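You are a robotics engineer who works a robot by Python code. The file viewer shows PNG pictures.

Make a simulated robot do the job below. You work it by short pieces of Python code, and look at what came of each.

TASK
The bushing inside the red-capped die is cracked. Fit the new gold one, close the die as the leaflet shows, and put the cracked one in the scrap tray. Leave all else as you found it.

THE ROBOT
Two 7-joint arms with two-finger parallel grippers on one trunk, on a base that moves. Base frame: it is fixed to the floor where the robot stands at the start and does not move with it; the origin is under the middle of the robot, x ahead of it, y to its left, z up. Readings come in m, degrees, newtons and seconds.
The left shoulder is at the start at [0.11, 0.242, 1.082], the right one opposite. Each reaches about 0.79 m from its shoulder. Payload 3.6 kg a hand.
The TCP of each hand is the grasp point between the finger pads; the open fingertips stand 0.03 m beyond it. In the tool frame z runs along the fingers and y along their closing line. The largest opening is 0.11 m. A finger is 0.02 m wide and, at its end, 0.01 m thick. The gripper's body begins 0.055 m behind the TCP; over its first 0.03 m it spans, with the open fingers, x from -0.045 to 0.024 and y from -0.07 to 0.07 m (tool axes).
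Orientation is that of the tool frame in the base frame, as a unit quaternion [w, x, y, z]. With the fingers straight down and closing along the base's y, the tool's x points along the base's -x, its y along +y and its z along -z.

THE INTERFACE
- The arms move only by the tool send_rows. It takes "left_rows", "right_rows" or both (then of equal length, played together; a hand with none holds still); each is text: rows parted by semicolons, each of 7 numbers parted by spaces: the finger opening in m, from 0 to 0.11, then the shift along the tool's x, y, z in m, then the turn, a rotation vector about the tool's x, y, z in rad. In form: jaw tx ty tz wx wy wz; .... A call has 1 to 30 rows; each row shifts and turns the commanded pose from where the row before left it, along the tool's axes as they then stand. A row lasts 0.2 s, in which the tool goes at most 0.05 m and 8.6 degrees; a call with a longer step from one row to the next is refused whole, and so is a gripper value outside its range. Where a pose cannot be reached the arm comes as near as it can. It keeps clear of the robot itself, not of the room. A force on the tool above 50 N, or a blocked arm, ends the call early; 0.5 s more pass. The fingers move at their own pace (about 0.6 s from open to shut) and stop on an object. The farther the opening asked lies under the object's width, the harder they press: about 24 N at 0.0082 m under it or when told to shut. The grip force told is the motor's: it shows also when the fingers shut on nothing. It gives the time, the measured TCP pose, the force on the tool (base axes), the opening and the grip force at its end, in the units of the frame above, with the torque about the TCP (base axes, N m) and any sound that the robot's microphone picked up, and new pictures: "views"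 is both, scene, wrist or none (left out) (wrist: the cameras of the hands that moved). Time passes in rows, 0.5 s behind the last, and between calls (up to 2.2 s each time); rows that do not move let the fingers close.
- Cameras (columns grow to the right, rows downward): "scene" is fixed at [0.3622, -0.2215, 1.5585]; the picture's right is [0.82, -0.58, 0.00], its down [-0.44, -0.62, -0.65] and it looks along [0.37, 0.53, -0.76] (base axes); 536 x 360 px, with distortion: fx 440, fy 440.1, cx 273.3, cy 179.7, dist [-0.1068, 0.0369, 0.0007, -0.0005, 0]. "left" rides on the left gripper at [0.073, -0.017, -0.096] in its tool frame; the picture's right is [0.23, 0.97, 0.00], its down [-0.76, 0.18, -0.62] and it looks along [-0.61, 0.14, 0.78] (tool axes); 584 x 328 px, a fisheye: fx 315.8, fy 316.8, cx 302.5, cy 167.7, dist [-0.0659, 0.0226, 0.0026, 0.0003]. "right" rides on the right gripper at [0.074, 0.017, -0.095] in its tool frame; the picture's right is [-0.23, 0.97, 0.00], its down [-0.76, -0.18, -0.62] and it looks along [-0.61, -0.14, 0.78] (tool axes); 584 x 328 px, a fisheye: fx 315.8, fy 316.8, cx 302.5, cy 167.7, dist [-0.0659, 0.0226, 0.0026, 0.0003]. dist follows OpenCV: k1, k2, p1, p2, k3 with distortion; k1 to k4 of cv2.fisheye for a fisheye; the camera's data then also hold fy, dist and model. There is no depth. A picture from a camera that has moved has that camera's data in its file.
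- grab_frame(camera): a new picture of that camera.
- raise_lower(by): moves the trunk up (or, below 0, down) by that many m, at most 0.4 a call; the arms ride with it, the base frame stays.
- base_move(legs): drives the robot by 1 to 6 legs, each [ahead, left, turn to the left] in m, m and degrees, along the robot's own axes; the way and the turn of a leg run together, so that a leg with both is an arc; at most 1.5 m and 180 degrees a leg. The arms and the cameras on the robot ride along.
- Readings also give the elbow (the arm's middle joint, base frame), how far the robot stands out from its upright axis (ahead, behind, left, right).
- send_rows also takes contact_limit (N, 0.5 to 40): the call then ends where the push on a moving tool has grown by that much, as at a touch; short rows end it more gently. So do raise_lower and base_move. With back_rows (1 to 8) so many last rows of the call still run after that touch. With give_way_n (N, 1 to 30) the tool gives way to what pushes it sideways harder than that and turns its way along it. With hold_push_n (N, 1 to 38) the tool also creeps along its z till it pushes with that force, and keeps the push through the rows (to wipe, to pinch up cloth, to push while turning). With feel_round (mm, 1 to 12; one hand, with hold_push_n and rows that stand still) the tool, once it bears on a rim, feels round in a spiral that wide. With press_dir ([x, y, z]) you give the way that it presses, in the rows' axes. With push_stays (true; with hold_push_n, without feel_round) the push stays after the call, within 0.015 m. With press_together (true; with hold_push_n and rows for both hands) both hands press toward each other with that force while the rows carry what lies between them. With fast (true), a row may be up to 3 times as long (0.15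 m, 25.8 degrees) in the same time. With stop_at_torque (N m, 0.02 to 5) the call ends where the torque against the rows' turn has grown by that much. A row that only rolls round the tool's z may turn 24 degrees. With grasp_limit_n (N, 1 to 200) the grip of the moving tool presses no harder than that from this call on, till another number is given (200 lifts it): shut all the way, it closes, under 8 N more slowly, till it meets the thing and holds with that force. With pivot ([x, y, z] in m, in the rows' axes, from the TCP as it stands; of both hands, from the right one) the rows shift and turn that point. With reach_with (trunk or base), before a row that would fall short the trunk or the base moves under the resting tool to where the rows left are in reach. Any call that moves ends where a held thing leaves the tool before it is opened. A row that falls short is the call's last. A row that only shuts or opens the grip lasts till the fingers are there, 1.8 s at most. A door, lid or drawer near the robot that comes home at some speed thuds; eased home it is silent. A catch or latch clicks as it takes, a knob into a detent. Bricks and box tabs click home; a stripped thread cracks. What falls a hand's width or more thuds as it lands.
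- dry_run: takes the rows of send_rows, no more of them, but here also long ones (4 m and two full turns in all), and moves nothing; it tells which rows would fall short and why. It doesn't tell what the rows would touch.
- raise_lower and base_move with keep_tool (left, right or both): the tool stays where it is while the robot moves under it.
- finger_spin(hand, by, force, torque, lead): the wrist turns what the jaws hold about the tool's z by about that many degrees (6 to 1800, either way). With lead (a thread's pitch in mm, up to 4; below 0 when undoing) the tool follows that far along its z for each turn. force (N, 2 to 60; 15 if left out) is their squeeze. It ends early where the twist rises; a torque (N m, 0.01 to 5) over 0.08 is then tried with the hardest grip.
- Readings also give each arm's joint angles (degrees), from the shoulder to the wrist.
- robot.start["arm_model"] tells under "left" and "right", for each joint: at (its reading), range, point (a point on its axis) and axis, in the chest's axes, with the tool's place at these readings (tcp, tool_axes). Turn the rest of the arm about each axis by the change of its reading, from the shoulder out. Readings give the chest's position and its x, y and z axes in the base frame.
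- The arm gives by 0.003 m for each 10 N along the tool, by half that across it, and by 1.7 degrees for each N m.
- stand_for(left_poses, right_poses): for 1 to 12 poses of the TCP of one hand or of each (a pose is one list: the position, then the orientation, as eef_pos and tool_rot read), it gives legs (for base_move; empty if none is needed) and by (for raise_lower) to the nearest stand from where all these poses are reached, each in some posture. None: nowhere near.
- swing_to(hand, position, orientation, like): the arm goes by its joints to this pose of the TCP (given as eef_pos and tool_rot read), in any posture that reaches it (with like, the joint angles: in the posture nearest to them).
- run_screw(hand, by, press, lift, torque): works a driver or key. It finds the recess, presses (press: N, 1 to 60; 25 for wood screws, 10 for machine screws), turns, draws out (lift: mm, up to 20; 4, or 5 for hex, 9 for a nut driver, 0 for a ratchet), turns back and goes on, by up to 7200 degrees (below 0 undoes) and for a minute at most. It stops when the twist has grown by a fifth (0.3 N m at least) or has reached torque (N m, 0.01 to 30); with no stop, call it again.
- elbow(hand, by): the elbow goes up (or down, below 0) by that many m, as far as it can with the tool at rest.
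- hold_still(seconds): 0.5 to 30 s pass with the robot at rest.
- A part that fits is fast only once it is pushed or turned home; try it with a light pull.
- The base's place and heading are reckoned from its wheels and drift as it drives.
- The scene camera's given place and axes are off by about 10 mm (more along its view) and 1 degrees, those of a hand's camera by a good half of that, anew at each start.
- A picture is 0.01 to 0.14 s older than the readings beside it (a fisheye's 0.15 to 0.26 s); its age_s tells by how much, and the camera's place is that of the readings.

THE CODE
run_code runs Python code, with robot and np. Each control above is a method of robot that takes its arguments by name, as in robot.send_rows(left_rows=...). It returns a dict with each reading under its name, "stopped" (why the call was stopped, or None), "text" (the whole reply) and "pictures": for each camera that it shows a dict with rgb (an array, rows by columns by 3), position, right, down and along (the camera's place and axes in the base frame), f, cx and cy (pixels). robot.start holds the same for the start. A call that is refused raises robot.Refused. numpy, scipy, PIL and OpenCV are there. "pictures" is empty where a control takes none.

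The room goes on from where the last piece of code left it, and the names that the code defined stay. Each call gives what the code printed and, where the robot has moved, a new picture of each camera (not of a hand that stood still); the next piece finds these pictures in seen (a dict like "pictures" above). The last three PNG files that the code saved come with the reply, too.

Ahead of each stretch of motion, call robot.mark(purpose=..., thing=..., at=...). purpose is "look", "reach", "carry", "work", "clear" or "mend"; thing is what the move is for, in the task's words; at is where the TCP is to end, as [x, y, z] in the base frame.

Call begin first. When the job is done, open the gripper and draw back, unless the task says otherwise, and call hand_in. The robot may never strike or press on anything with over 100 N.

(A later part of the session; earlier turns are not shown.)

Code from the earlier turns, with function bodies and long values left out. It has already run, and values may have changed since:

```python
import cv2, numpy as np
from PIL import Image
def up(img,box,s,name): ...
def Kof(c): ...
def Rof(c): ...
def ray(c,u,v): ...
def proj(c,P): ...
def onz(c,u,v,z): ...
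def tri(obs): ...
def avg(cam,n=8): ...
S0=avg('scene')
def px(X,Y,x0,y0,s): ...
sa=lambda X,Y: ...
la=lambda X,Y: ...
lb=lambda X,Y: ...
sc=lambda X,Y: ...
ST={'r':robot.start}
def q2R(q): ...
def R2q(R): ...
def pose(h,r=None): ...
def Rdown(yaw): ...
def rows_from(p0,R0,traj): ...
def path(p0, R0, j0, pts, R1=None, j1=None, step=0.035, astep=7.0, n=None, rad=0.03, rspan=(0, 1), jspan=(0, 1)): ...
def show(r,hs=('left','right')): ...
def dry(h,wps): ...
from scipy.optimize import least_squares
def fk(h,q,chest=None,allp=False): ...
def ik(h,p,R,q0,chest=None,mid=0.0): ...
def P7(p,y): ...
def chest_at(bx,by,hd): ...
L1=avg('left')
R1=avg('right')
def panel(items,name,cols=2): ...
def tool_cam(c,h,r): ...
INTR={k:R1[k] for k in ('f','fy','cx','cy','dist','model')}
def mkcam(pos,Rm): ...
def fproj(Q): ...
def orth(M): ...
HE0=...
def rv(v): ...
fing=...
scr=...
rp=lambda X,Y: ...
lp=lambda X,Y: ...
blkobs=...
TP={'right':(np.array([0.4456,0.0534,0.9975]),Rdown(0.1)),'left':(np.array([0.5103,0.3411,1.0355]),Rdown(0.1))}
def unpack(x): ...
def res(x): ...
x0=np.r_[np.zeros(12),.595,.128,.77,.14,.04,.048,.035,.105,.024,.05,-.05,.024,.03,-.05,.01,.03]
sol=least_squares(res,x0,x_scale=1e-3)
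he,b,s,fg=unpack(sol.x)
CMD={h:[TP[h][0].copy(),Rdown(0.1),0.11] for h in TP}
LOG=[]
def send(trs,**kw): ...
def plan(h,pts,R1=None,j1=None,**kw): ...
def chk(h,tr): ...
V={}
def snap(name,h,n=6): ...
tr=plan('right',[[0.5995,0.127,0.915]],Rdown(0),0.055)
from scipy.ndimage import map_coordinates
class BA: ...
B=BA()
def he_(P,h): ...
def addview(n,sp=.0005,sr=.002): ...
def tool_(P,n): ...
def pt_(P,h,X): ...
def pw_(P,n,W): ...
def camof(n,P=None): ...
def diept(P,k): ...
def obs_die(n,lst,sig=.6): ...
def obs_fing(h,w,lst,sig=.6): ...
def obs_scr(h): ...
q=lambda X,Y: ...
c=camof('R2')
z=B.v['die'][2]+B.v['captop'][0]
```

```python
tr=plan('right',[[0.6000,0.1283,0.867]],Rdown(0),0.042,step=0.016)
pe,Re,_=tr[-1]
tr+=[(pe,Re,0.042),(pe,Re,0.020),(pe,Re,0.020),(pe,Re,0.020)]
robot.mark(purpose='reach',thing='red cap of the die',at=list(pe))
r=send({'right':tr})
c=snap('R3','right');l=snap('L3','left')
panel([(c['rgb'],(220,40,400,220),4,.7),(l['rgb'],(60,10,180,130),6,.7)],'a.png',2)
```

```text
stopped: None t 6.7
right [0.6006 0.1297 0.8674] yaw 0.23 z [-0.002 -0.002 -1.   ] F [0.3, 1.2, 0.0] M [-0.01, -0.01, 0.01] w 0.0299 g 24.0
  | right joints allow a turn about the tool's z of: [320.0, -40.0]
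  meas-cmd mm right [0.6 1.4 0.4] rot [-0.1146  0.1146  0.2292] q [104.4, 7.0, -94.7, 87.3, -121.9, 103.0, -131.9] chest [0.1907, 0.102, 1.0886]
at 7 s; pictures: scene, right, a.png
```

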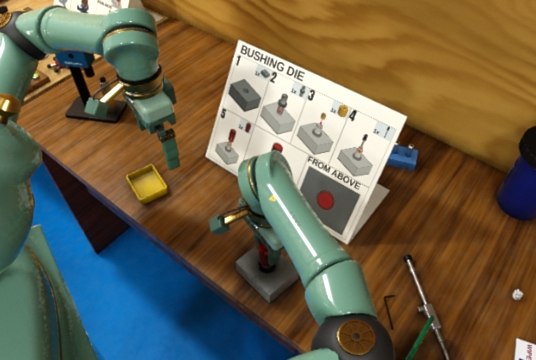

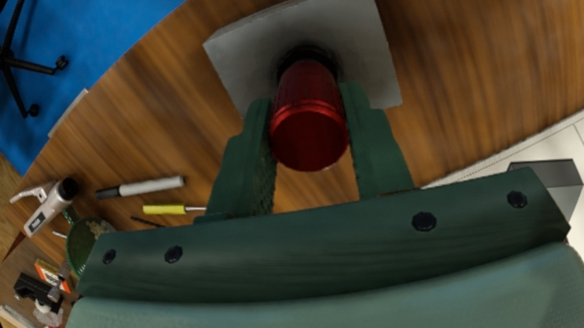

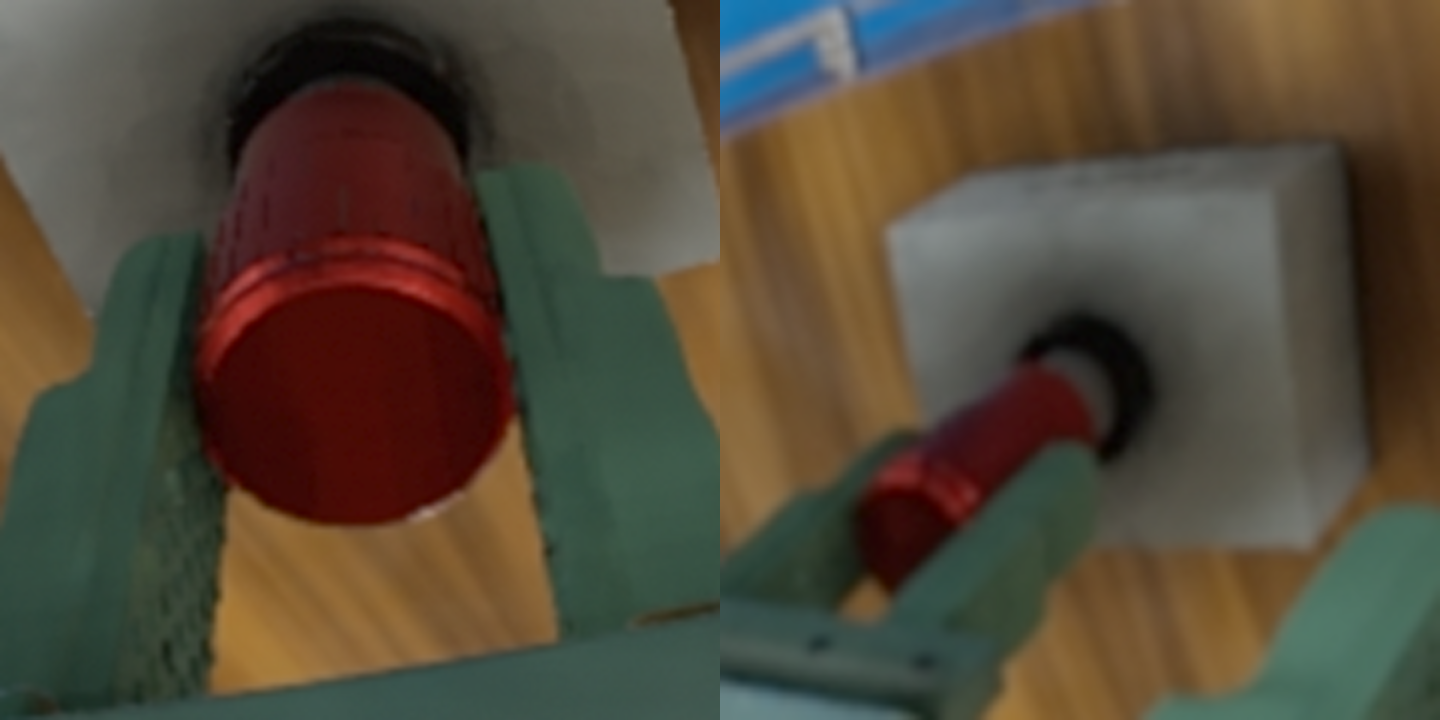

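```python
CAPGRIP=CMD['right'][0].copy()
tr=plan('right',[CAPGRIP+[0,0,0.014]],n=4)
robot.mark(purpose='work',thing='red cap of the die',at=list(CAPGRIP+[0,0,0.065]))
r=send({'right':tr},contact_limit=10)
c=snap('R4','right');l=snap('L4','left')
panel([(c['rgb'],(220,20,400,200),4,.7),(l['rgb'],(60,10,180,130),6,.7)],'a.png',2)
```

```text
stopped: stopped in row 3 (right hand): the force on the tool changed by as much as was asked; the commanded pose now lies on the row's line, as far along as the tool got t 7.8
right [0.6006 0.1297 0.8674] yaw 0.11 z [-0.002 -0.    -1.   ] F [-0.7, 3.6, -1.1] M [0.01, -0.02, -0.04] w 0.0299 g 23.8
  | right joints allow a turn about the tool's z of: [320.0, -40.0]
  | stopped in row 3 (right hand): the force on the tool changed by as much as was asked; the commanded pose now lies on the row's line, as far along as the tool got
  meas-cmd mm right [  0.6   1.4 -13.6] rot [0.     0.1146 0.1146] q [104.5, 7.0, -94.8, 87.4, -121.8, 102.8, -131.8] chest [0.1909, 0.1021, 1.0887]
at 8 s; pictures: scene, a.png
```

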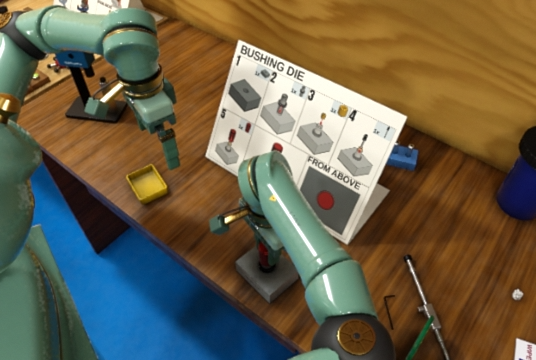

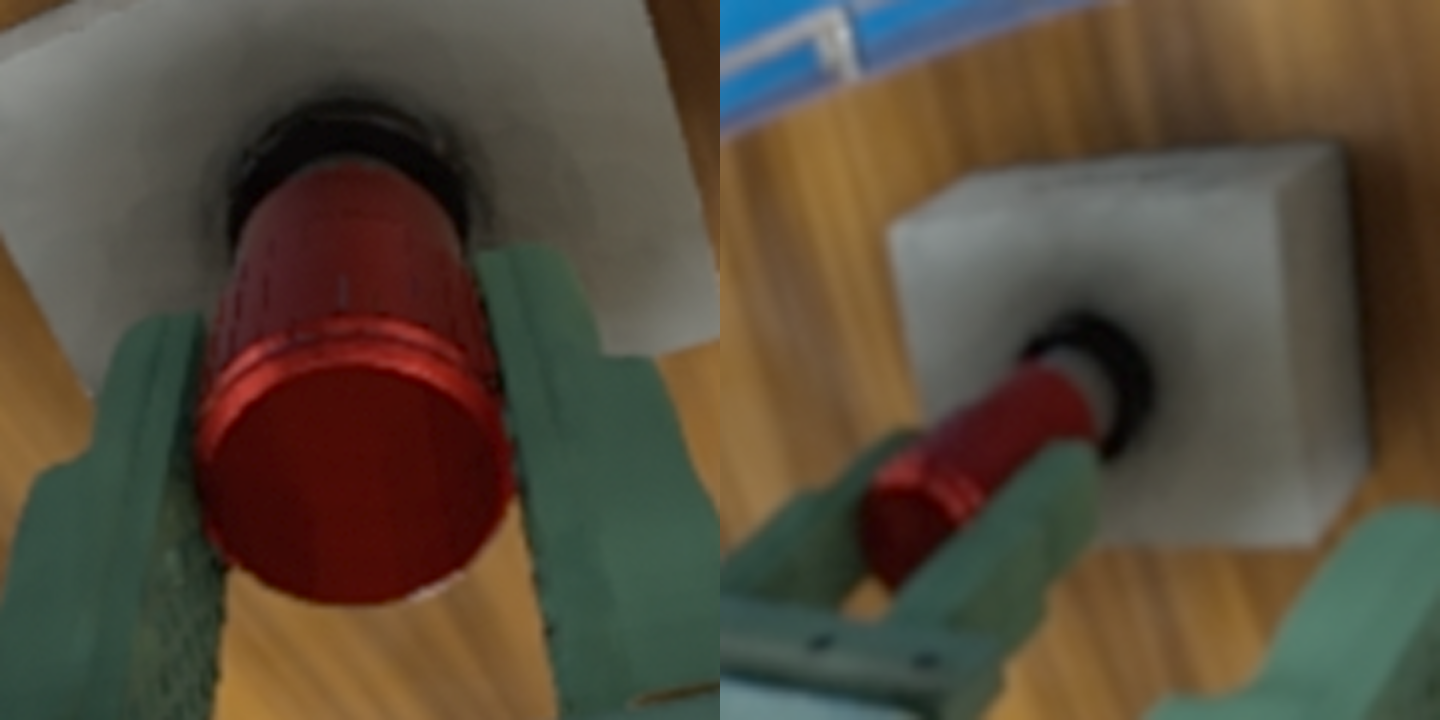

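```python
CMD['right'][0]=CAPGRIP.copy()
L5=avg('left',16)
def rot180(im): return np.ascontiguousarray(im[::-1,::-1])
H,W=L5['rgb'].shape[:2]
im=rot180(L5['f32'])
panel([(im,(W-385,H-255,W-295,H-145),9),(im,(W-295,H-255,W-205,H-145),9)],'a.png',2)
panel([(S0['f32'],(205,105,260,170),12),(S0['f32'],(255,75,310,140),12)],'b.png',2)
```

```text
at 8 s; pictures: a.png, b.png
```

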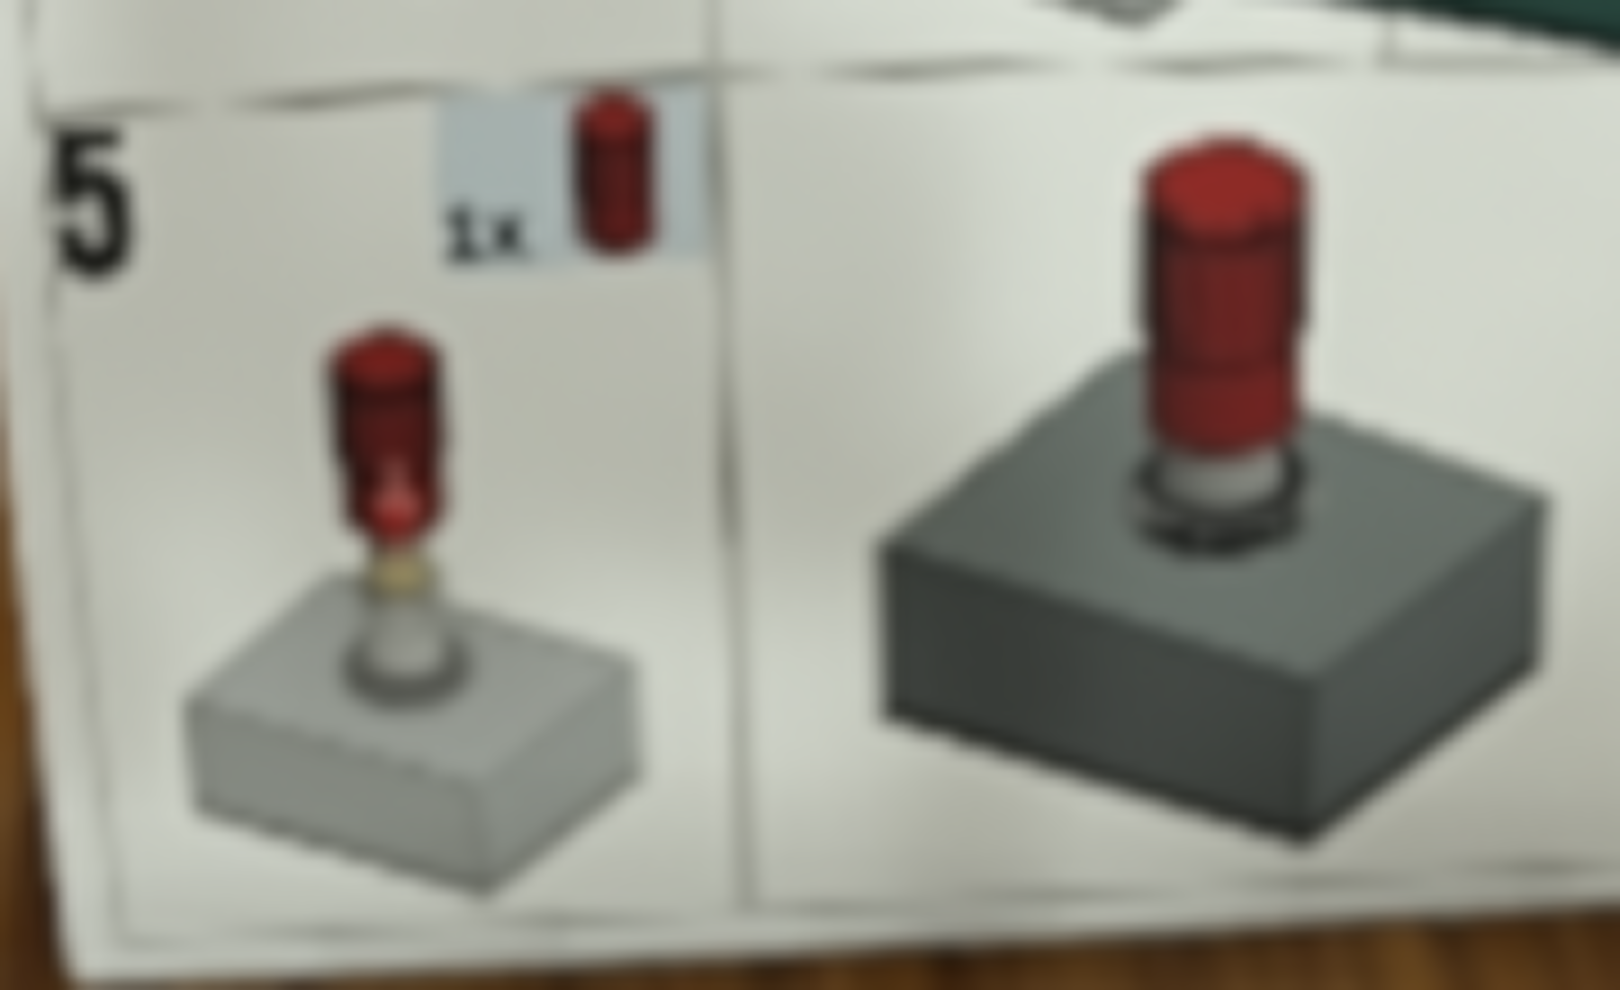

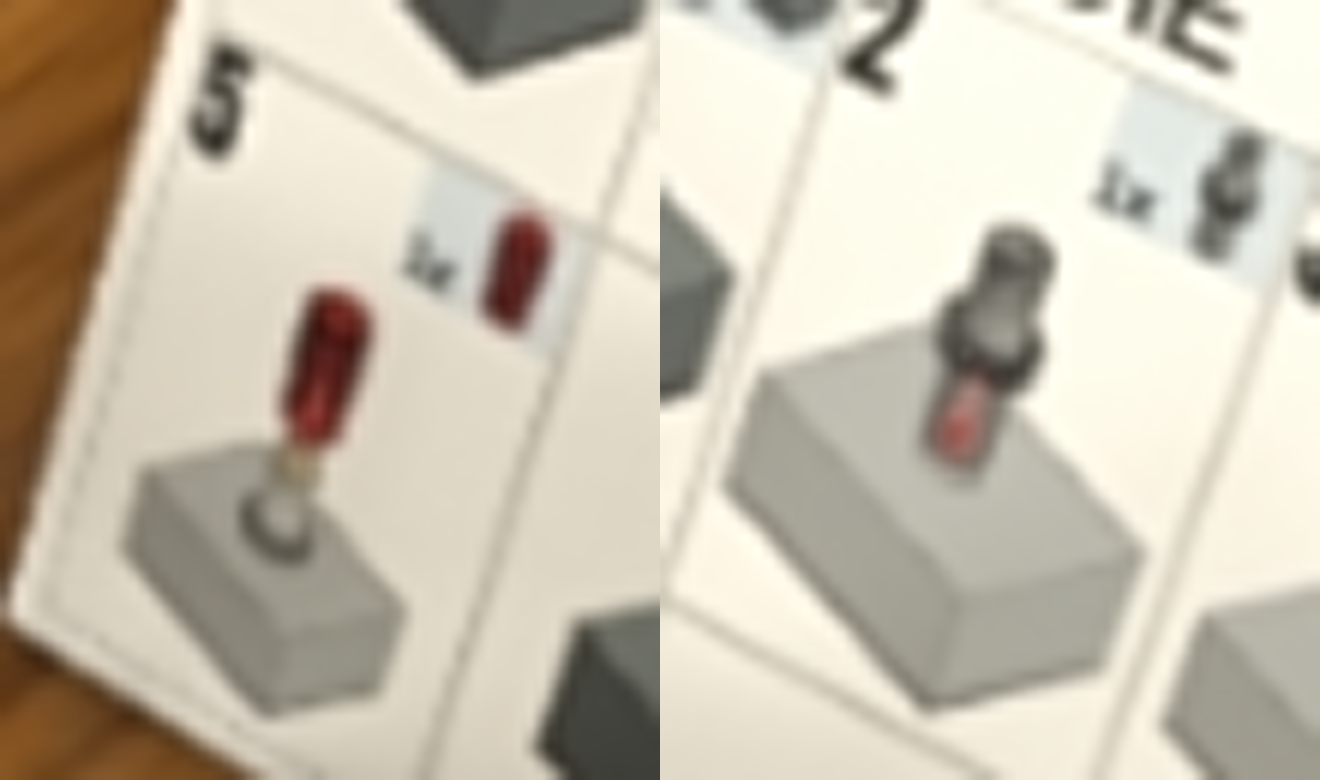

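```python
print('block shift L3->L4',cv2.phaseCorrelate(V['L3']['f32'][28:62,110:176].mean(2),V['L4']['f32'][28:62,110:176].mean(2)))
tr=[(CAPGRIP,Rdown(a),0.020) for a in (2,5,8,12,16,20,24,28)]
robot.mark(purpose='work',thing='red cap of the die',at=list(CAPGRIP))
r=send({'right':tr},stop_at_torque=0.3)
c=snap('R5','right');l=snap('L5','left')
panel([(c['rgb'],(220,20,400,200),4,.7),(l['rgb'],(60,10,180,130),6,.7)],'a.png',2)
```

```text
block shift L3->L4 ((0.040563858921267126, -0.006043284358273837), 0.9332680807860747)
stopped: None t 10.5
right [0.5994 0.1291 0.8677] yaw 27.77 z [ 0.  0. -1.] F [-0.4, 2.6, 0.1] M [-0.01, -0.01, -0.08] w 0.0299 g 23.9
  | right joints allow a turn about the tool's z of: [350.0, -10.0]
  meas-cmd mm right [-0.6  0.8  0.7] rot [ 0.      0.     -0.2332] q [107.1, 6.6, -98.0, 87.3, -117.3, 99.1, -157.6] chest [0.1908, 0.1022, 1.0886]
at 11 s; pictures: scene, right, a.png
```

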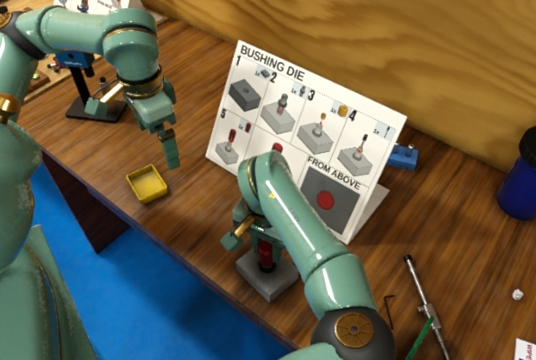

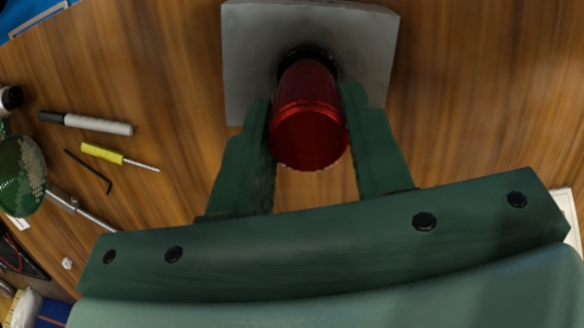

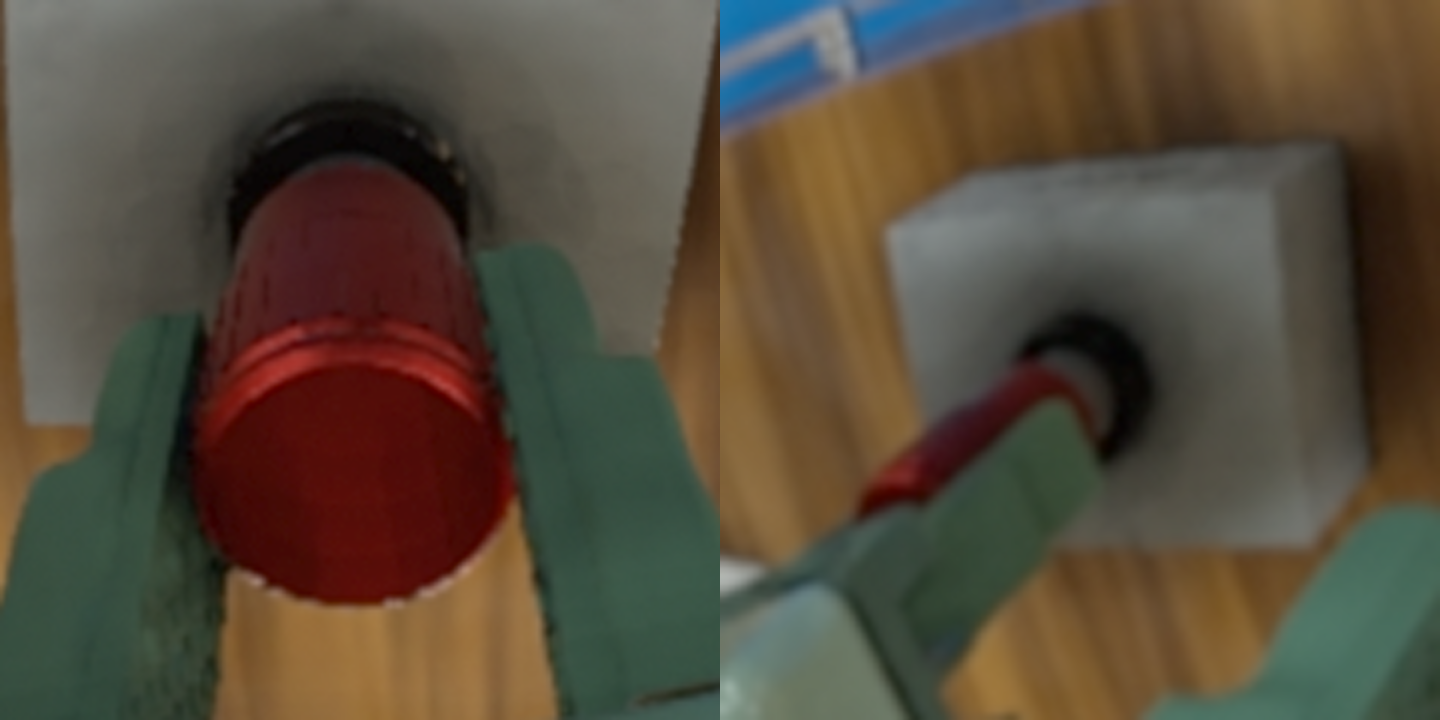

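```python
robot.mark(purpose='work',thing='red cap of the die',at=list(CAPGRIP+[0,0,0.0015]))
r=robot.finger_spin(hand='right',by=-360,force=15,lead=-1.5);ST['r']=r;show(r,('right',));print(r['right_joint angles'])
c=avg('right');l=snap('L6','left')
panel([(c['rgb'],(220,20,400,200),4,.7),(l['rgb'],(60,10,180,130),6,.7)],'a.png',2)
```

```text
stopped: None t 50.4
right [0.5992 0.1302 0.8696] yaw -151.76 z [-0.0024  0.0015 -1.    ] F [0.8, -0.2, 0.3] M [-0.03, 0.0, -0.02] w 0.0471 g 0.0
  | fingers rolled: -360.0
  | strokes: 4
[105.0, 7.1, -94.9, 87.8, -121.2, 102.7, 20.4]
at 50 s; pictures: scene, right, a.png
```

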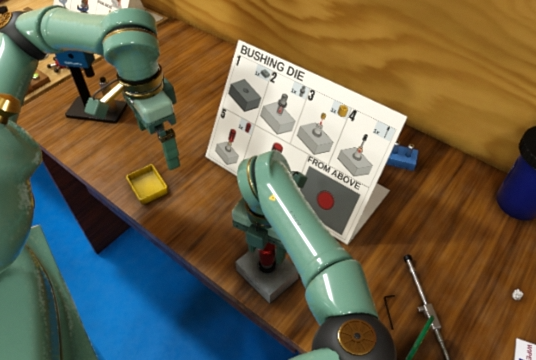

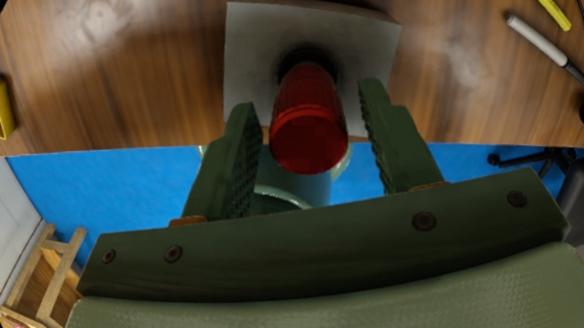

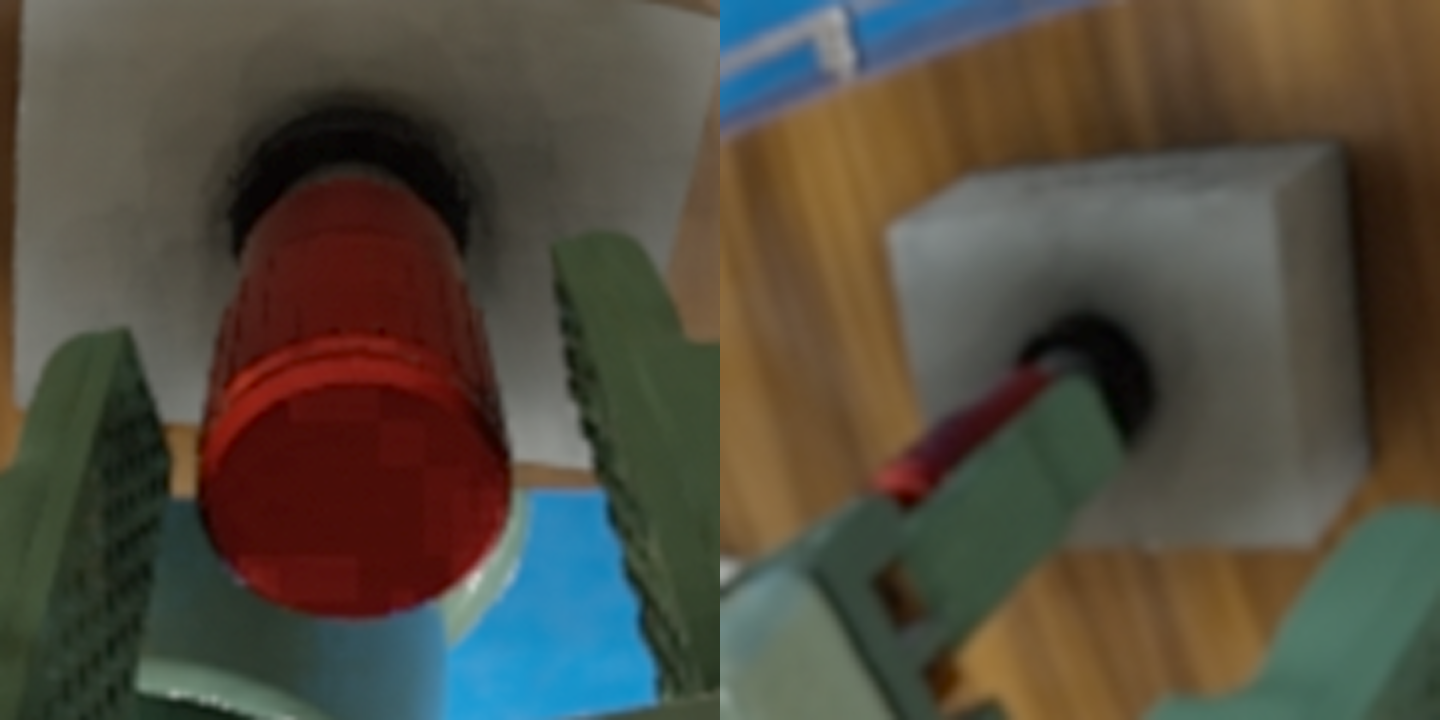

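```python
CMD['right']=[CAPGRIP+[0,0,0.0015],Rdown(-152),0.047]
c['h']='right';c['cmd']=(CMD['right'][0].copy(),CMD['right'][1]);c['meas']=pose('right');c['w']=.047;V['R6']=c
def find_edges(img,uv,nr,srch=2.5,thr=4.,chan=None):
    ts=np.arange(-srch-1,srch+1.01,.25);out=[];ok=[]
    H,W=img.shape[:2]
    for p,n in zip(uv,nr):
        tg=np.array([-n[1],n[0]]);prof=0
        for o in (-.7,0,.7):
            q=p+o*tg+ts[:,None]*n
            prof=prof+np.stack([map_coordinates(img[...,k],[q[:,1],q[:,0]],order=1,mode='nearest') for k in range(3)],1)/3
        d=prof[4:]-prof[:-4];tt=ts[2:-2]
        g=np.linalg.norm(d,axis=1) if chan is None else d@np.array(chan,float)
        g=np.convolve(g,[.25,.5,.25],'same');i=np.argmax(g[2:-2])+2
        good=g[i]>thr and 2<i<len(g)-3 and 2<p[0]<W-3 and 2<p[1]<H-3
        lo=max(0,i-4);hi=min(len(g),i+5);w=np.maximum(g[lo:hi]-.6*g[i],0)
        t=(w*tt[lo:hi]).sum()/max(w.sum(),1e-9)
        out.append(p+t*n);ok.append(good)
    return np.array(out),np.array(ok)
class Edge:
    # curve(P,t)->3D points; frame 'w' world or 't' tool
    def __init__(s,n,curve,ts,frame='w',sig=.35,chan=None,mask=None,thr=4.):
        s.n=n;s.curve=curve;s.ts=np.array(ts,float);s.frame=frame;s.sig=sig;s.chan=chan;s.mask=mask;s.thr=thr
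    def uv(s,P,ts):
        X=s.curve(P,ts);return pw_(P,s.n,X) if s.frame=='w' else pt_(P,V[s.n]['h'],X)
    def find(s,P,srch):
        u=s.uv(P,s.ts);d=s.uv(P,s.ts+1e-4)-u;d/=np.linalg.norm(d,axis=1)[:,None];nr=np.stack([d[:,1],-d[:,0]],1)
        e,ok=find_edges(V[s.n]['f32'],u,nr,srch,s.thr,s.chan)
        if s.mask is not None: ok&=s.mask(u)
        s.e=e[ok];s.nr=nr[ok];s.t=s.ts[ok];s.w=1/s.sig/np.sqrt(max(1,len(s.t)/4))
    def __call__(s,P):
        if len(s.t)==0: return np.zeros(1)
        return ((s.uv(P,s.t)-s.e)*s.nr).sum(1)*s.w
def seg(fa,fb): return lambda P,t:(lambda a,b:a+t[:,None]*(b-a))(fa(P),fb(P))
def circ(fc,fr): return lambda P,t:fc(P)+fr(P)*np.stack([np.cos(t),np.sin(t),0*t],1)
def blkedge(a,b): return seg(lambda P:diept(P,a),lambda P:diept(P,b))
def draw(n,box,s,edges,P=None,g=.7):
    P=P or B.v;x0,y0,x1,y1=box
    im=cv2.resize(255*(V[n]['f32'][y0:y1,x0:x1].astype(np.float32)/255)**g,None,fx=s,fy=s,interpolation=cv2.INTER_CUBIC).clip(0,255).astype(np.uint8)
    T=lambda u:tuple(np.round(((u-[x0,y0])+.5)*s-.5).astype(int).tolist())
    for e in edges:
        if e.n!=n: continue
        for u in e.uv(P,e.ts): cv2.circle(im,T(u),1,(0,255,255),-1)
        if hasattr(e,'e'):
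            for u in e.e: cv2.circle(im,T(u),2,(255,255,0),1)
    return im
def save_row(ims,name,cols=None):
    cols=cols or len(ims);H=max(i.shape[0] for i in ims);W=max(i.shape[1] for i in ims);rows=(len(ims)+cols-1)//cols
    o=np.zeros((H*rows,W*cols,3),np.uint8)
    for k,i in enumerate(ims): o[(k//cols)*H:(k//cols)*H+i.shape[0],(k%cols)*W:(k%cols)*W+i.shape[1]]=i
    Image.fromarray(o).save(name)
def grey_mask(n):
    im=cv2.GaussianBlur(V[n]['f32'].astype(np.float32),(0,0),.8);s=im.sum(2)+1e-6
    green=(im[...,1]>im[...,0]*1.18)|((im[...,0]>im[...,1]*2.6)&(im[...,0]>25))
    bad=cv2.dilate(green.astype(np.uint8),np.ones((9,9),np.uint8))
    H,W=bad.shape
    return lambda u:bad[np.clip(np.round(u[:,1]).astype(int),0,H-1),np.clip(np.round(u[:,0]).astype(int),0,W-1)]==0
def sil_edges(n,P=None):
    # outline edges of the block as seen from this view
    P=P or B.v;cp=camof(n,P)['position'];L=rv([0,0,P['die'][3]]).T@(cp-P['die'][:3]);m=grey_mask(n);ts=np.linspace(.06,.94,20);E=[]
    vis={(0,sx):sx*L[0]>P['blk'][0] for sx in (-1,1)};vis.update({(1,sy):sy*L[1]>P['blk'][1] for sy in (-1,1)})
    for sx in (-1,1): z=0 if vis[(0,sx)] else 1;E.append((z,Edge(n,blkedge((sx,-1,z),(sx,1,z)),ts,mask=m,sig=.35 if z else .8)))
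    for sy in (-1,1): z=0 if vis[(1,sy)] else 1;E.append((z,Edge(n,blkedge((-1,sy,z),(1,sy,z)),ts,mask=m,sig=.35 if z else .8)))
    return [e for z,e in E]
EDG=[]
def add_edges(name,es):
    for i,e in enumerate(es): EDG.append(e);B.terms.append((name+str(i),e))
def refit(free=None,srch=(3,2),which=None):
    for sr in srch:
        for e in (which or EDG): e.find(B.v,sr)
        B.solve(free)
addview('R3');addview('R5');addview('R6',.001,.004)
B.add('capr',[.0138],[.002]);B.add('rise',[.002],[.01])
for n in ('R1','L1','R2','R3','R5','R6'): add_edges('blk'+n,sil_edges(n))
tt=np.radians(np.arange(0,360,12))
for n in ('R2','R3','R5','R6'):
    rs=(n=='R6')
    yaw=np.arctan2(*(-V[n]['cmd'][1].as_matrix()[1::-1,0]))
    add_edges('cap'+n,[Edge(n,circ(lambda P,rs=rs:diept(P,'cap')+[0,0,P['rise'][0]*rs],lambda P:P['capr'][0]),yaw+np.radians(np.r_[-40:41:8]),sig=.4),
                       Edge(n,circ(lambda P,rs=rs:diept(P,'cap')+[0,0,P['rise'][0]*rs],lambda P:P['capr'][0]),yaw+np.radians(np.r_[130:231:8]),sig=.4)])
refit();B.rep()
save_row([draw(n,(190,0,420,190),3,EDG) for n in ('R2','R3','R5','R6')],'a.png',2)
```

```text
he_right [-7.34 -5.3  -1.63 -5.85  3.23 -6.71] +- [0.37 0.24 0.59 2.49 1.66 1.45]
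he_left [  2.91  -2.58   6.57 -12.2   11.64   2.53] +- [0.41 0.39 0.61 3.13 2.55 1.76]
off_left [-0.18  0.27  0.18  0.24  0.43  0.79] +- [0.65 0.65 0.65 1.79 1.89 1.93]
fg [ 9.4  29.96] +- [0.1 0.5]
scr [ 22.88  45.09 -62.26  22.91  24.75 -62.27] +- [0.6  0.53 0.68 0.62 0.31 0.68]
die [600.47 127.83 752.33 145.96] +- [0.43 0.3  1.14 2.64]
blk [40.19 50.4  37.59] +- [0.19 0.2  0.71]
captop [112.23] +- [0.82]
dv_R1 [-0.05  0.34 -0.05  0.39  1.29  0.87] +- [0.46 0.45 0.46 1.7  1.8  1.76]
dv_L1 [-0.09  0.14  0.09  0.24  0.43  0.79] +- [0.48 0.48 0.48 1.79 1.89 1.93]
dv_R2 [-0.04 -0.38 -0.63 -0.24 -3.82  1.83] +- [0.31 0.3  0.39 1.49 1.96 1.94]
dv_R3 [ 0.34 -0.08 -0.04 -2.12 -0.97  0.98] +- [0.3  0.29 0.35 1.61 1.76 1.87]
dv_R5 [ -0.09  -0.13   0.44  -0.75  -0.22 -24.61] +- [0.32 0.3  0.37 1.52 1.96 7.51]
dv_R6 [ -0.18   0.46   0.56  -6.31 -25.86   1.9 ] +- [0.69 0.39 0.42 2.41 3.21 3.25]
capr [14.05] +- [0.09]
rise [3.22] +- [0.55]
at 50 s; pictures: a.png
```

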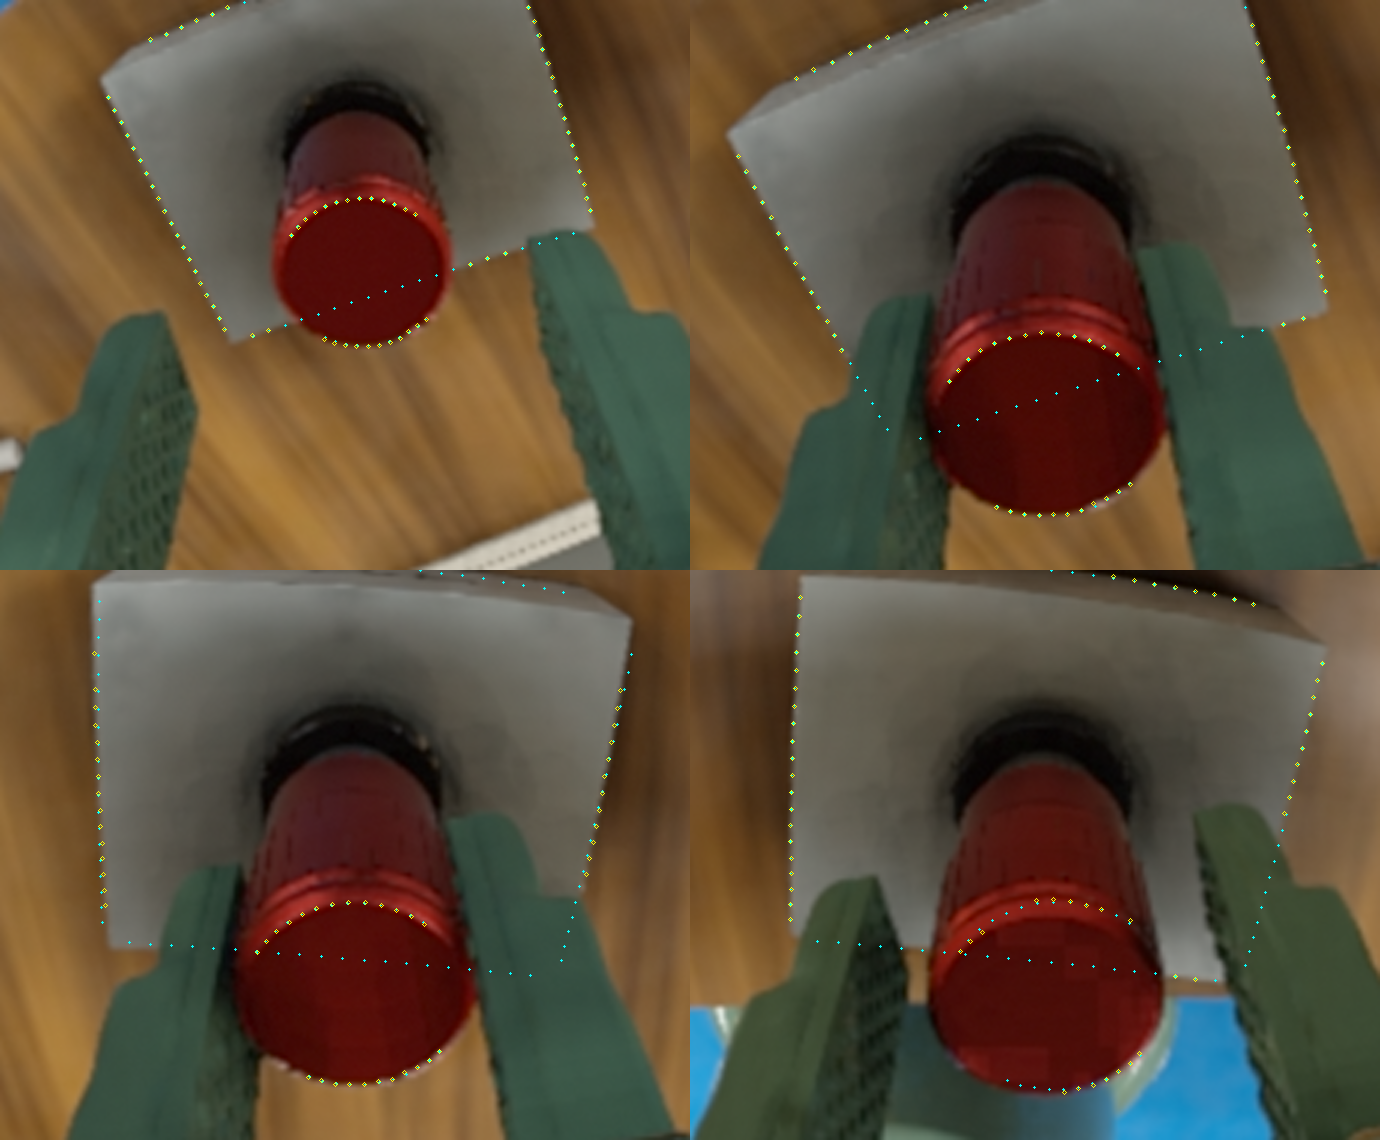

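```python
q=lambda X,Y:px(X,Y,190,0,3)
B.v['dv_R5'][:]=0;B.v['dv_R6'][:]=0;B.v['rise'][:]=.004
obs_die('R5',[((-1,-1,1),q(93,15)),((1,-1,1),q(110,376)),((-1,1,1),q(632,52))],.6)
obs_die('R6',[((1,1,1),q(112,6)),((1,-1,1),q(637,78))],.6)
B.terms.append(('capc R6',lambda P:(pw_(P,'R6',diept(P,'cap')+[0,0,P['rise'][0]])-q(357,433))/.6))
for e in EDG:
    if e.n in('R5','R6'): e.t=e.t[:0]
B.solve()
refit(srch=(1.5,1.5));B.rep()
save_row([draw(n,(190,0,420,190),3,EDG) for n in ('R2','R3','R5','R6')],'a.png',2)
for a in ('L2','L3','L4','L5','L6'): print(a,cv2.phaseCorrelate(V['L1']['f32'][28:62,130:176].mean(2),V[a]['f32'][28:62,130:176].mean(2)),cv2.phaseCorrelate(V['L1']['f32'][30:120,200:350].mean(2),V[a]['f32'][30:120,200:350].mean(2)))
```

```text
he_right [-7.24 -5.25 -1.72 -6.09  3.13 -6.9 ] +- [0.36 0.23 0.59 2.38 1.65 1.46]
he_left [  3.02  -2.61   6.52 -12.53  11.5    2.58] +- [0.4  0.39 0.61 3.09 2.55 1.75]
off_left [-0.23  0.09  0.14  0.02  0.61  0.6 ] +- [0.65 0.64 0.65 1.79 1.9  1.91]
fg [ 9.41 29.96] +- [0.1 0.5]
scr [ 22.88  45.18 -62.29  22.9   24.8  -62.29] +- [0.6  0.53 0.68 0.61 0.31 0.68]
die [599.77 127.85 753.15 145.23] +- [0.47 0.3  1.15 2.62]
blk [39.96 50.16 37.89] +- [0.18 0.2  0.66]
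captop [112.23] +- [0.79]
dv_R1 [-0.01  0.5  -0.12  0.72  1.34  0.91] +- [0.45 0.48 0.46 1.73 1.79 1.77]
dv_L1 [-0.12  0.04  0.07  0.02  0.61  0.6 ] +- [0.48 0.48 0.48 1.79 1.9  1.91]
dv_R2 [-0.21 -0.43 -0.74 -0.11 -2.99  1.5 ] +- [0.31 0.31 0.4  1.48 1.74 1.88]
dv_R3 [ 0.16 -0.14  0.05 -1.89 -0.25  0.88] +- [0.3  0.29 0.34 1.56 1.59 1.85]
dv_R5 [ -0.14   0.04   0.33  -0.67   0.26 -53.88] +- [0.3  0.3  0.35 1.48 1.6  3.43]
dv_R6 [ 1.67  0.05  1.36 -3.08 -0.08  4.88] +- [0.79 0.39 0.42 2.24 3.42 3.11]
capr [13.92] +- [0.09]
rise [1.16] +- [0.79]
L2 ((0.05874519359708685, 0.17959740509668265), 0.8250241122100755) ((0.6454359652173451, 0.08847561746706845), 0.8969939756575688)
L3 ((-0.03831551190092242, 0.1815406053518842), 0.7675183195190565) ((0.5923722824407918, 0.0673588485135781), 0.8987012606998231)
L4 ((-0.011610067481722552, 0.033789771919419564), 0.771810927084806) ((0.6574405618462578, 0.01704873847883448), 0.9075660235579162)
L5 ((-0.17280126815426655, 0.21966813864267465), 0.783742185811517) ((0.4952729739064381, 0.04988568965763562), 0.899240002437083)
L6 ((-0.006724345595209513, 0.08873463753376853), 0.7930064098900628) ((0.7143196241792822, 0.06496089188456722), 0.9164082624195728)
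at 50 s; pictures: a.png
```

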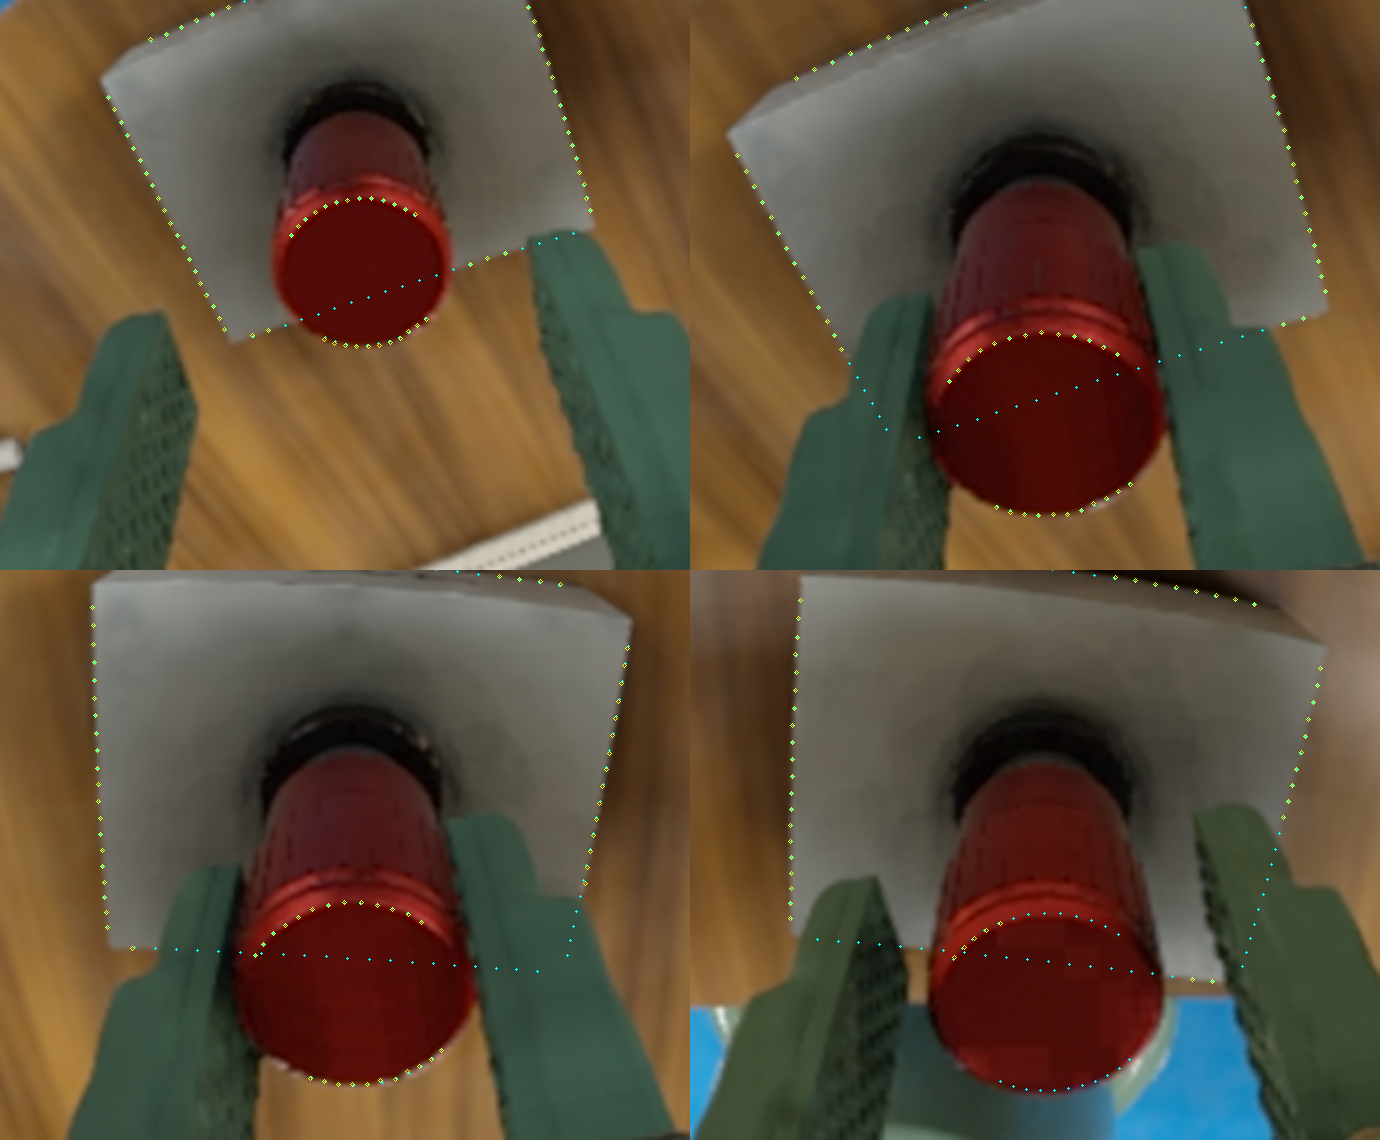

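```python
c=snap('R6b','right');l=snap('L6b','left')
print('settle',np.abs(V['R6b']['f32']-V['R6']['f32']).mean())
robot.mark(purpose='work',thing='red cap of the die',at=list(CAPGRIP+[0,0,0.008]))
r=robot.finger_spin(hand='right',by=-1440,force=15,lead=-2.0);ST['r']=r;show(r,('right',));print(r['right_joint angles'])
c=avg('right');l=snap('L7','left')
panel([(c['rgb'],(220,20,400,200),4,.7),(l['rgb'],(60,10,180,130),6,.7)],'a.png',2)
```

```text
settle 1.0873023020148866
stopped: None t 123.1
right [0.5968 0.1287 0.8765] yaw 28.24 z [-0.001  -0.0044 -1.    ] F [-0.6, 0.9, 0.9] M [0.03, -0.01, -0.01] w 0.0469 g 0.1
  | fingers rolled: -1080.0
  | strokes: 7
[120.3, 3.4, -112.9, 88.0, -95.9, 82.7, -153.9]
at 123 s; pictures: scene, right, a.png
```

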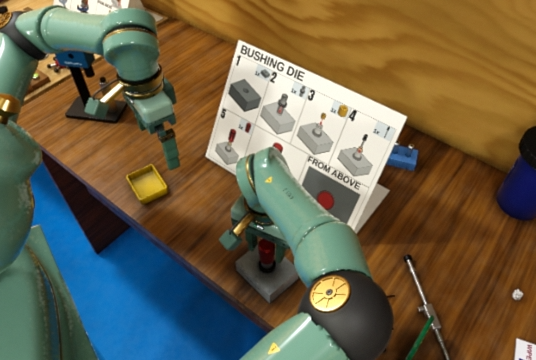

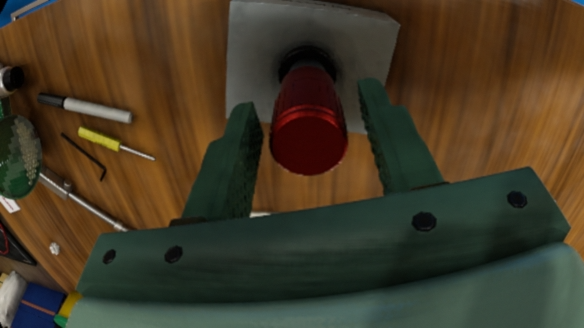

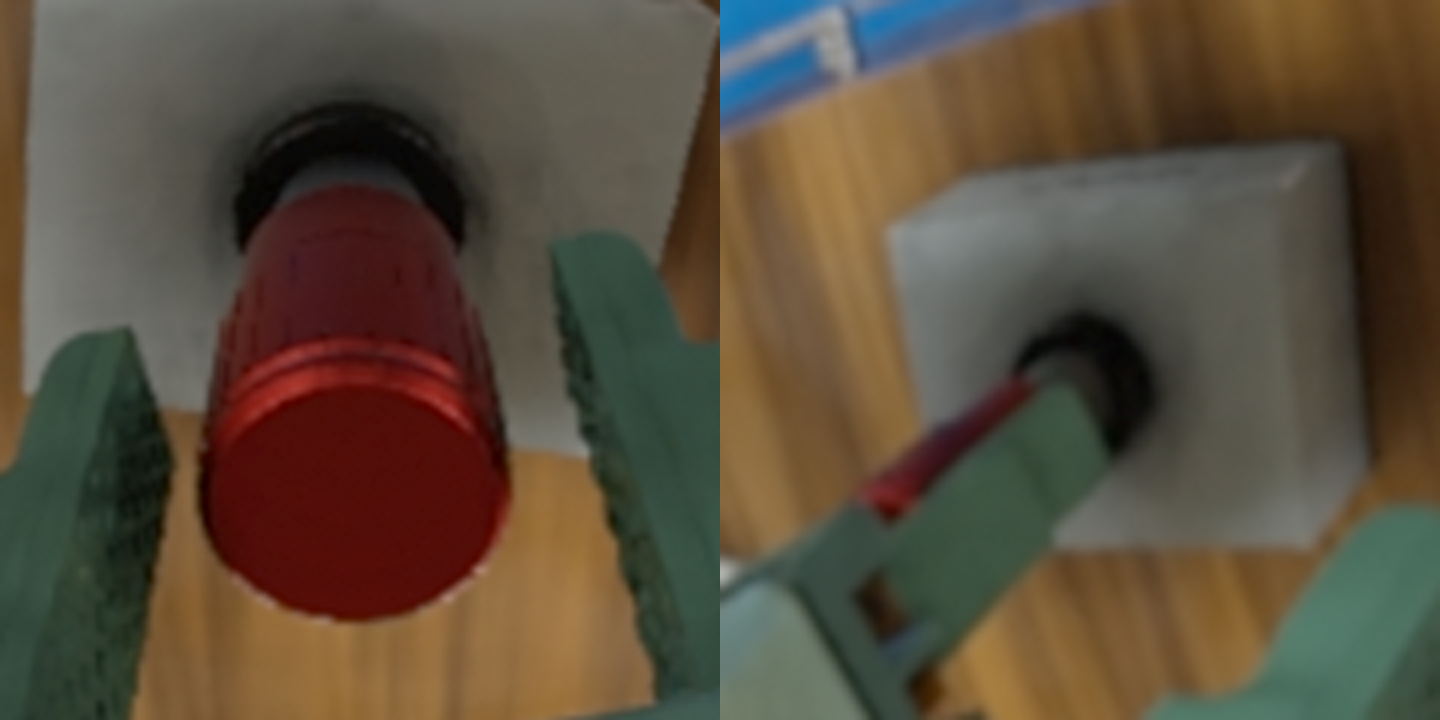

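```python
print(r['text'])
CMD['right']=[np.array([0.5995,0.1283,0.8755]),Rdown(28),0.047]
snap('R7','right');snap('L7','left')
B.pr['dv_R5']=(np.zeros(6),np.array([.0005]*3+[.002,.002,.1]))
addview('R7',.002,.004);B.add('rise7',[.009],[.01]);B.pr['dv_R6']=(np.zeros(6),np.array([.002]*3+[.004]*3))
q=lambda X,Y:px(X,Y,220,20,4)
B.terms.append(('capc R7',lambda P:(pw_(P,'R7',diept(P,'cap')+[0,0,P['rise7'][0]])-q(355,503))/1.))
obs_die('R7',[((1,-1,1),q(22,395))],2)
e7=sil_edges('R7');add_edges('blkR7',e7)
yaw=np.radians(28)
e7c=[Edge('R7',circ(lambda P:diept(P,'cap')+[0,0,P['rise7'][0]],lambda P:P['capr'][0]),yaw+np.radians(np.r_[a:b:8]),sig=.4) for a,b in ((-40,41),(130,231))];add_edges('capR7',e7c)
for e in e7+e7c: e.find(B.v,2);e.t=e.t[:0]
B.solve(['dv_R7','rise7'])
for sr in (3,2):
    for e in e7+e7c: e.find(B.v,sr)
    B.solve(['dv_R7','rise7'])
refit(srch=(1.5,));B.rep()
save_row([draw(n,(190,0,420,190),3,EDG) for n in ('R6','R7')],'a.png',2)
```

```text
time_s: 123.1
left_eef_pos: [0.51, 0.3427, 1.0347]
left_tool_rot: [0.0, -0.002, 1.0, -0.001]
left_contact_force: [0.6, 0.0, -0.1]
left_mean force: [0.09, -0.06, -0.23]
left_moment: [0.01, -0.04, 0.0]
left_gripper_width: 0.1099
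left_grasp_force: 0.0
left_joint angles: [124.8, 58.1, -84.3, 124.4, -113.5, 128.3, -156.5]
left_elbow: [0.3827, 0.5944, 1.154]
right_eef_pos: [0.5968, 0.1287, 0.8765]
right_tool_rot: [-0.001, -0.244, 0.97, -0.002]
right_contact_force: [-0.6, 0.9, 0.9]
right_mean force: [0.16, -0.17, 0.3]
right_moment: [0.03, -0.01, -0.01]
right_gripper_width: 0.0469
right_grasp_force: 0.1
right_joint angles: [120.3, 3.4, -112.9, 88.0, -95.9, 82.7, -153.9]
right_elbow: [0.5156, -0.132, 1.1579]
trunk travel left (down, up): [-0.202, 0.561]
robot x, y, heading: [0.1004, 0.0999, 0.3]
stands out: [0.556, 0.311, 0.555, 0.307]
chest position: [0.1908, 0.1019, 1.0886]
chest axes: [[0.9683, 0.0009, -0.2498], [-0.0009, 1.0, -0.0001], [0.2498, 0.0004, 0.9683]]
fingers rolled: -1080.0
strokes: 7
he_right [-7.31 -5.26 -1.66 -5.91  3.12 -7.24] +- [0.35 0.23 0.59 2.37 1.62 1.45]
he_left [  2.99  -2.61   6.58 -12.69  11.48   2.85] +- [0.4  0.39 0.61 3.07 2.54 1.74]
off_left [-0.16  0.21  0.19  0.23  0.4   0.37] +- [0.64 0.65 0.65 1.79 1.88 1.89]
fg [ 9.4  29.96] +- [0.1 0.5]
scr [ 22.8   45.21 -62.21  22.83  24.81 -62.23] +- [0.59 0.53 0.68 0.61 0.31 0.68]
die [600.11 127.87 752.59 140.63] +- [0.5  0.3  1.17 2.5 ]
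blk [39.97 50.3  37.97] +- [0.19 0.21 0.66]
captop [112.47] +- [0.79]
dv_R1 [-0.04  0.46 -0.09  1.11  1.42  0.04] +- [0.46 0.47 0.46 1.77 1.8  1.72]
dv_L1 [-0.08  0.11  0.1   0.23  0.4   0.37] +- [0.48 0.48 0.48 1.79 1.88 1.89]
dv_R2 [-0.1  -0.4  -0.61  0.04 -2.77 -0.21] +- [0.31 0.31 0.39 1.47 1.69 1.73]
dv_R3 [ 0.27 -0.09  0.07 -1.57 -0.77 -0.17] +- [0.31 0.29 0.34 1.52 1.58 1.79]
dv_R5 [ -0.04  -0.01   0.37  -0.87  -0.26 -65.02] +- [0.31 0.3  0.35 1.47 1.57 3.2 ]
dv_R6 [ 2.09 -0.04  1.49 -1.6  -0.87  1.83] +- [0.84 0.4  0.42 1.89 2.41 2.8 ]
capr [13.97] +- [0.09]
rise [2.16] +- [0.42]
dv_R7 [-2.1  -0.89  0.02 -2.88  0.53  2.02] +- [0.39 0.34 0.44 1.89 2.44 3.23]
rise7 [7.33] +- [0.47]
at 123 s; pictures: a.png
```

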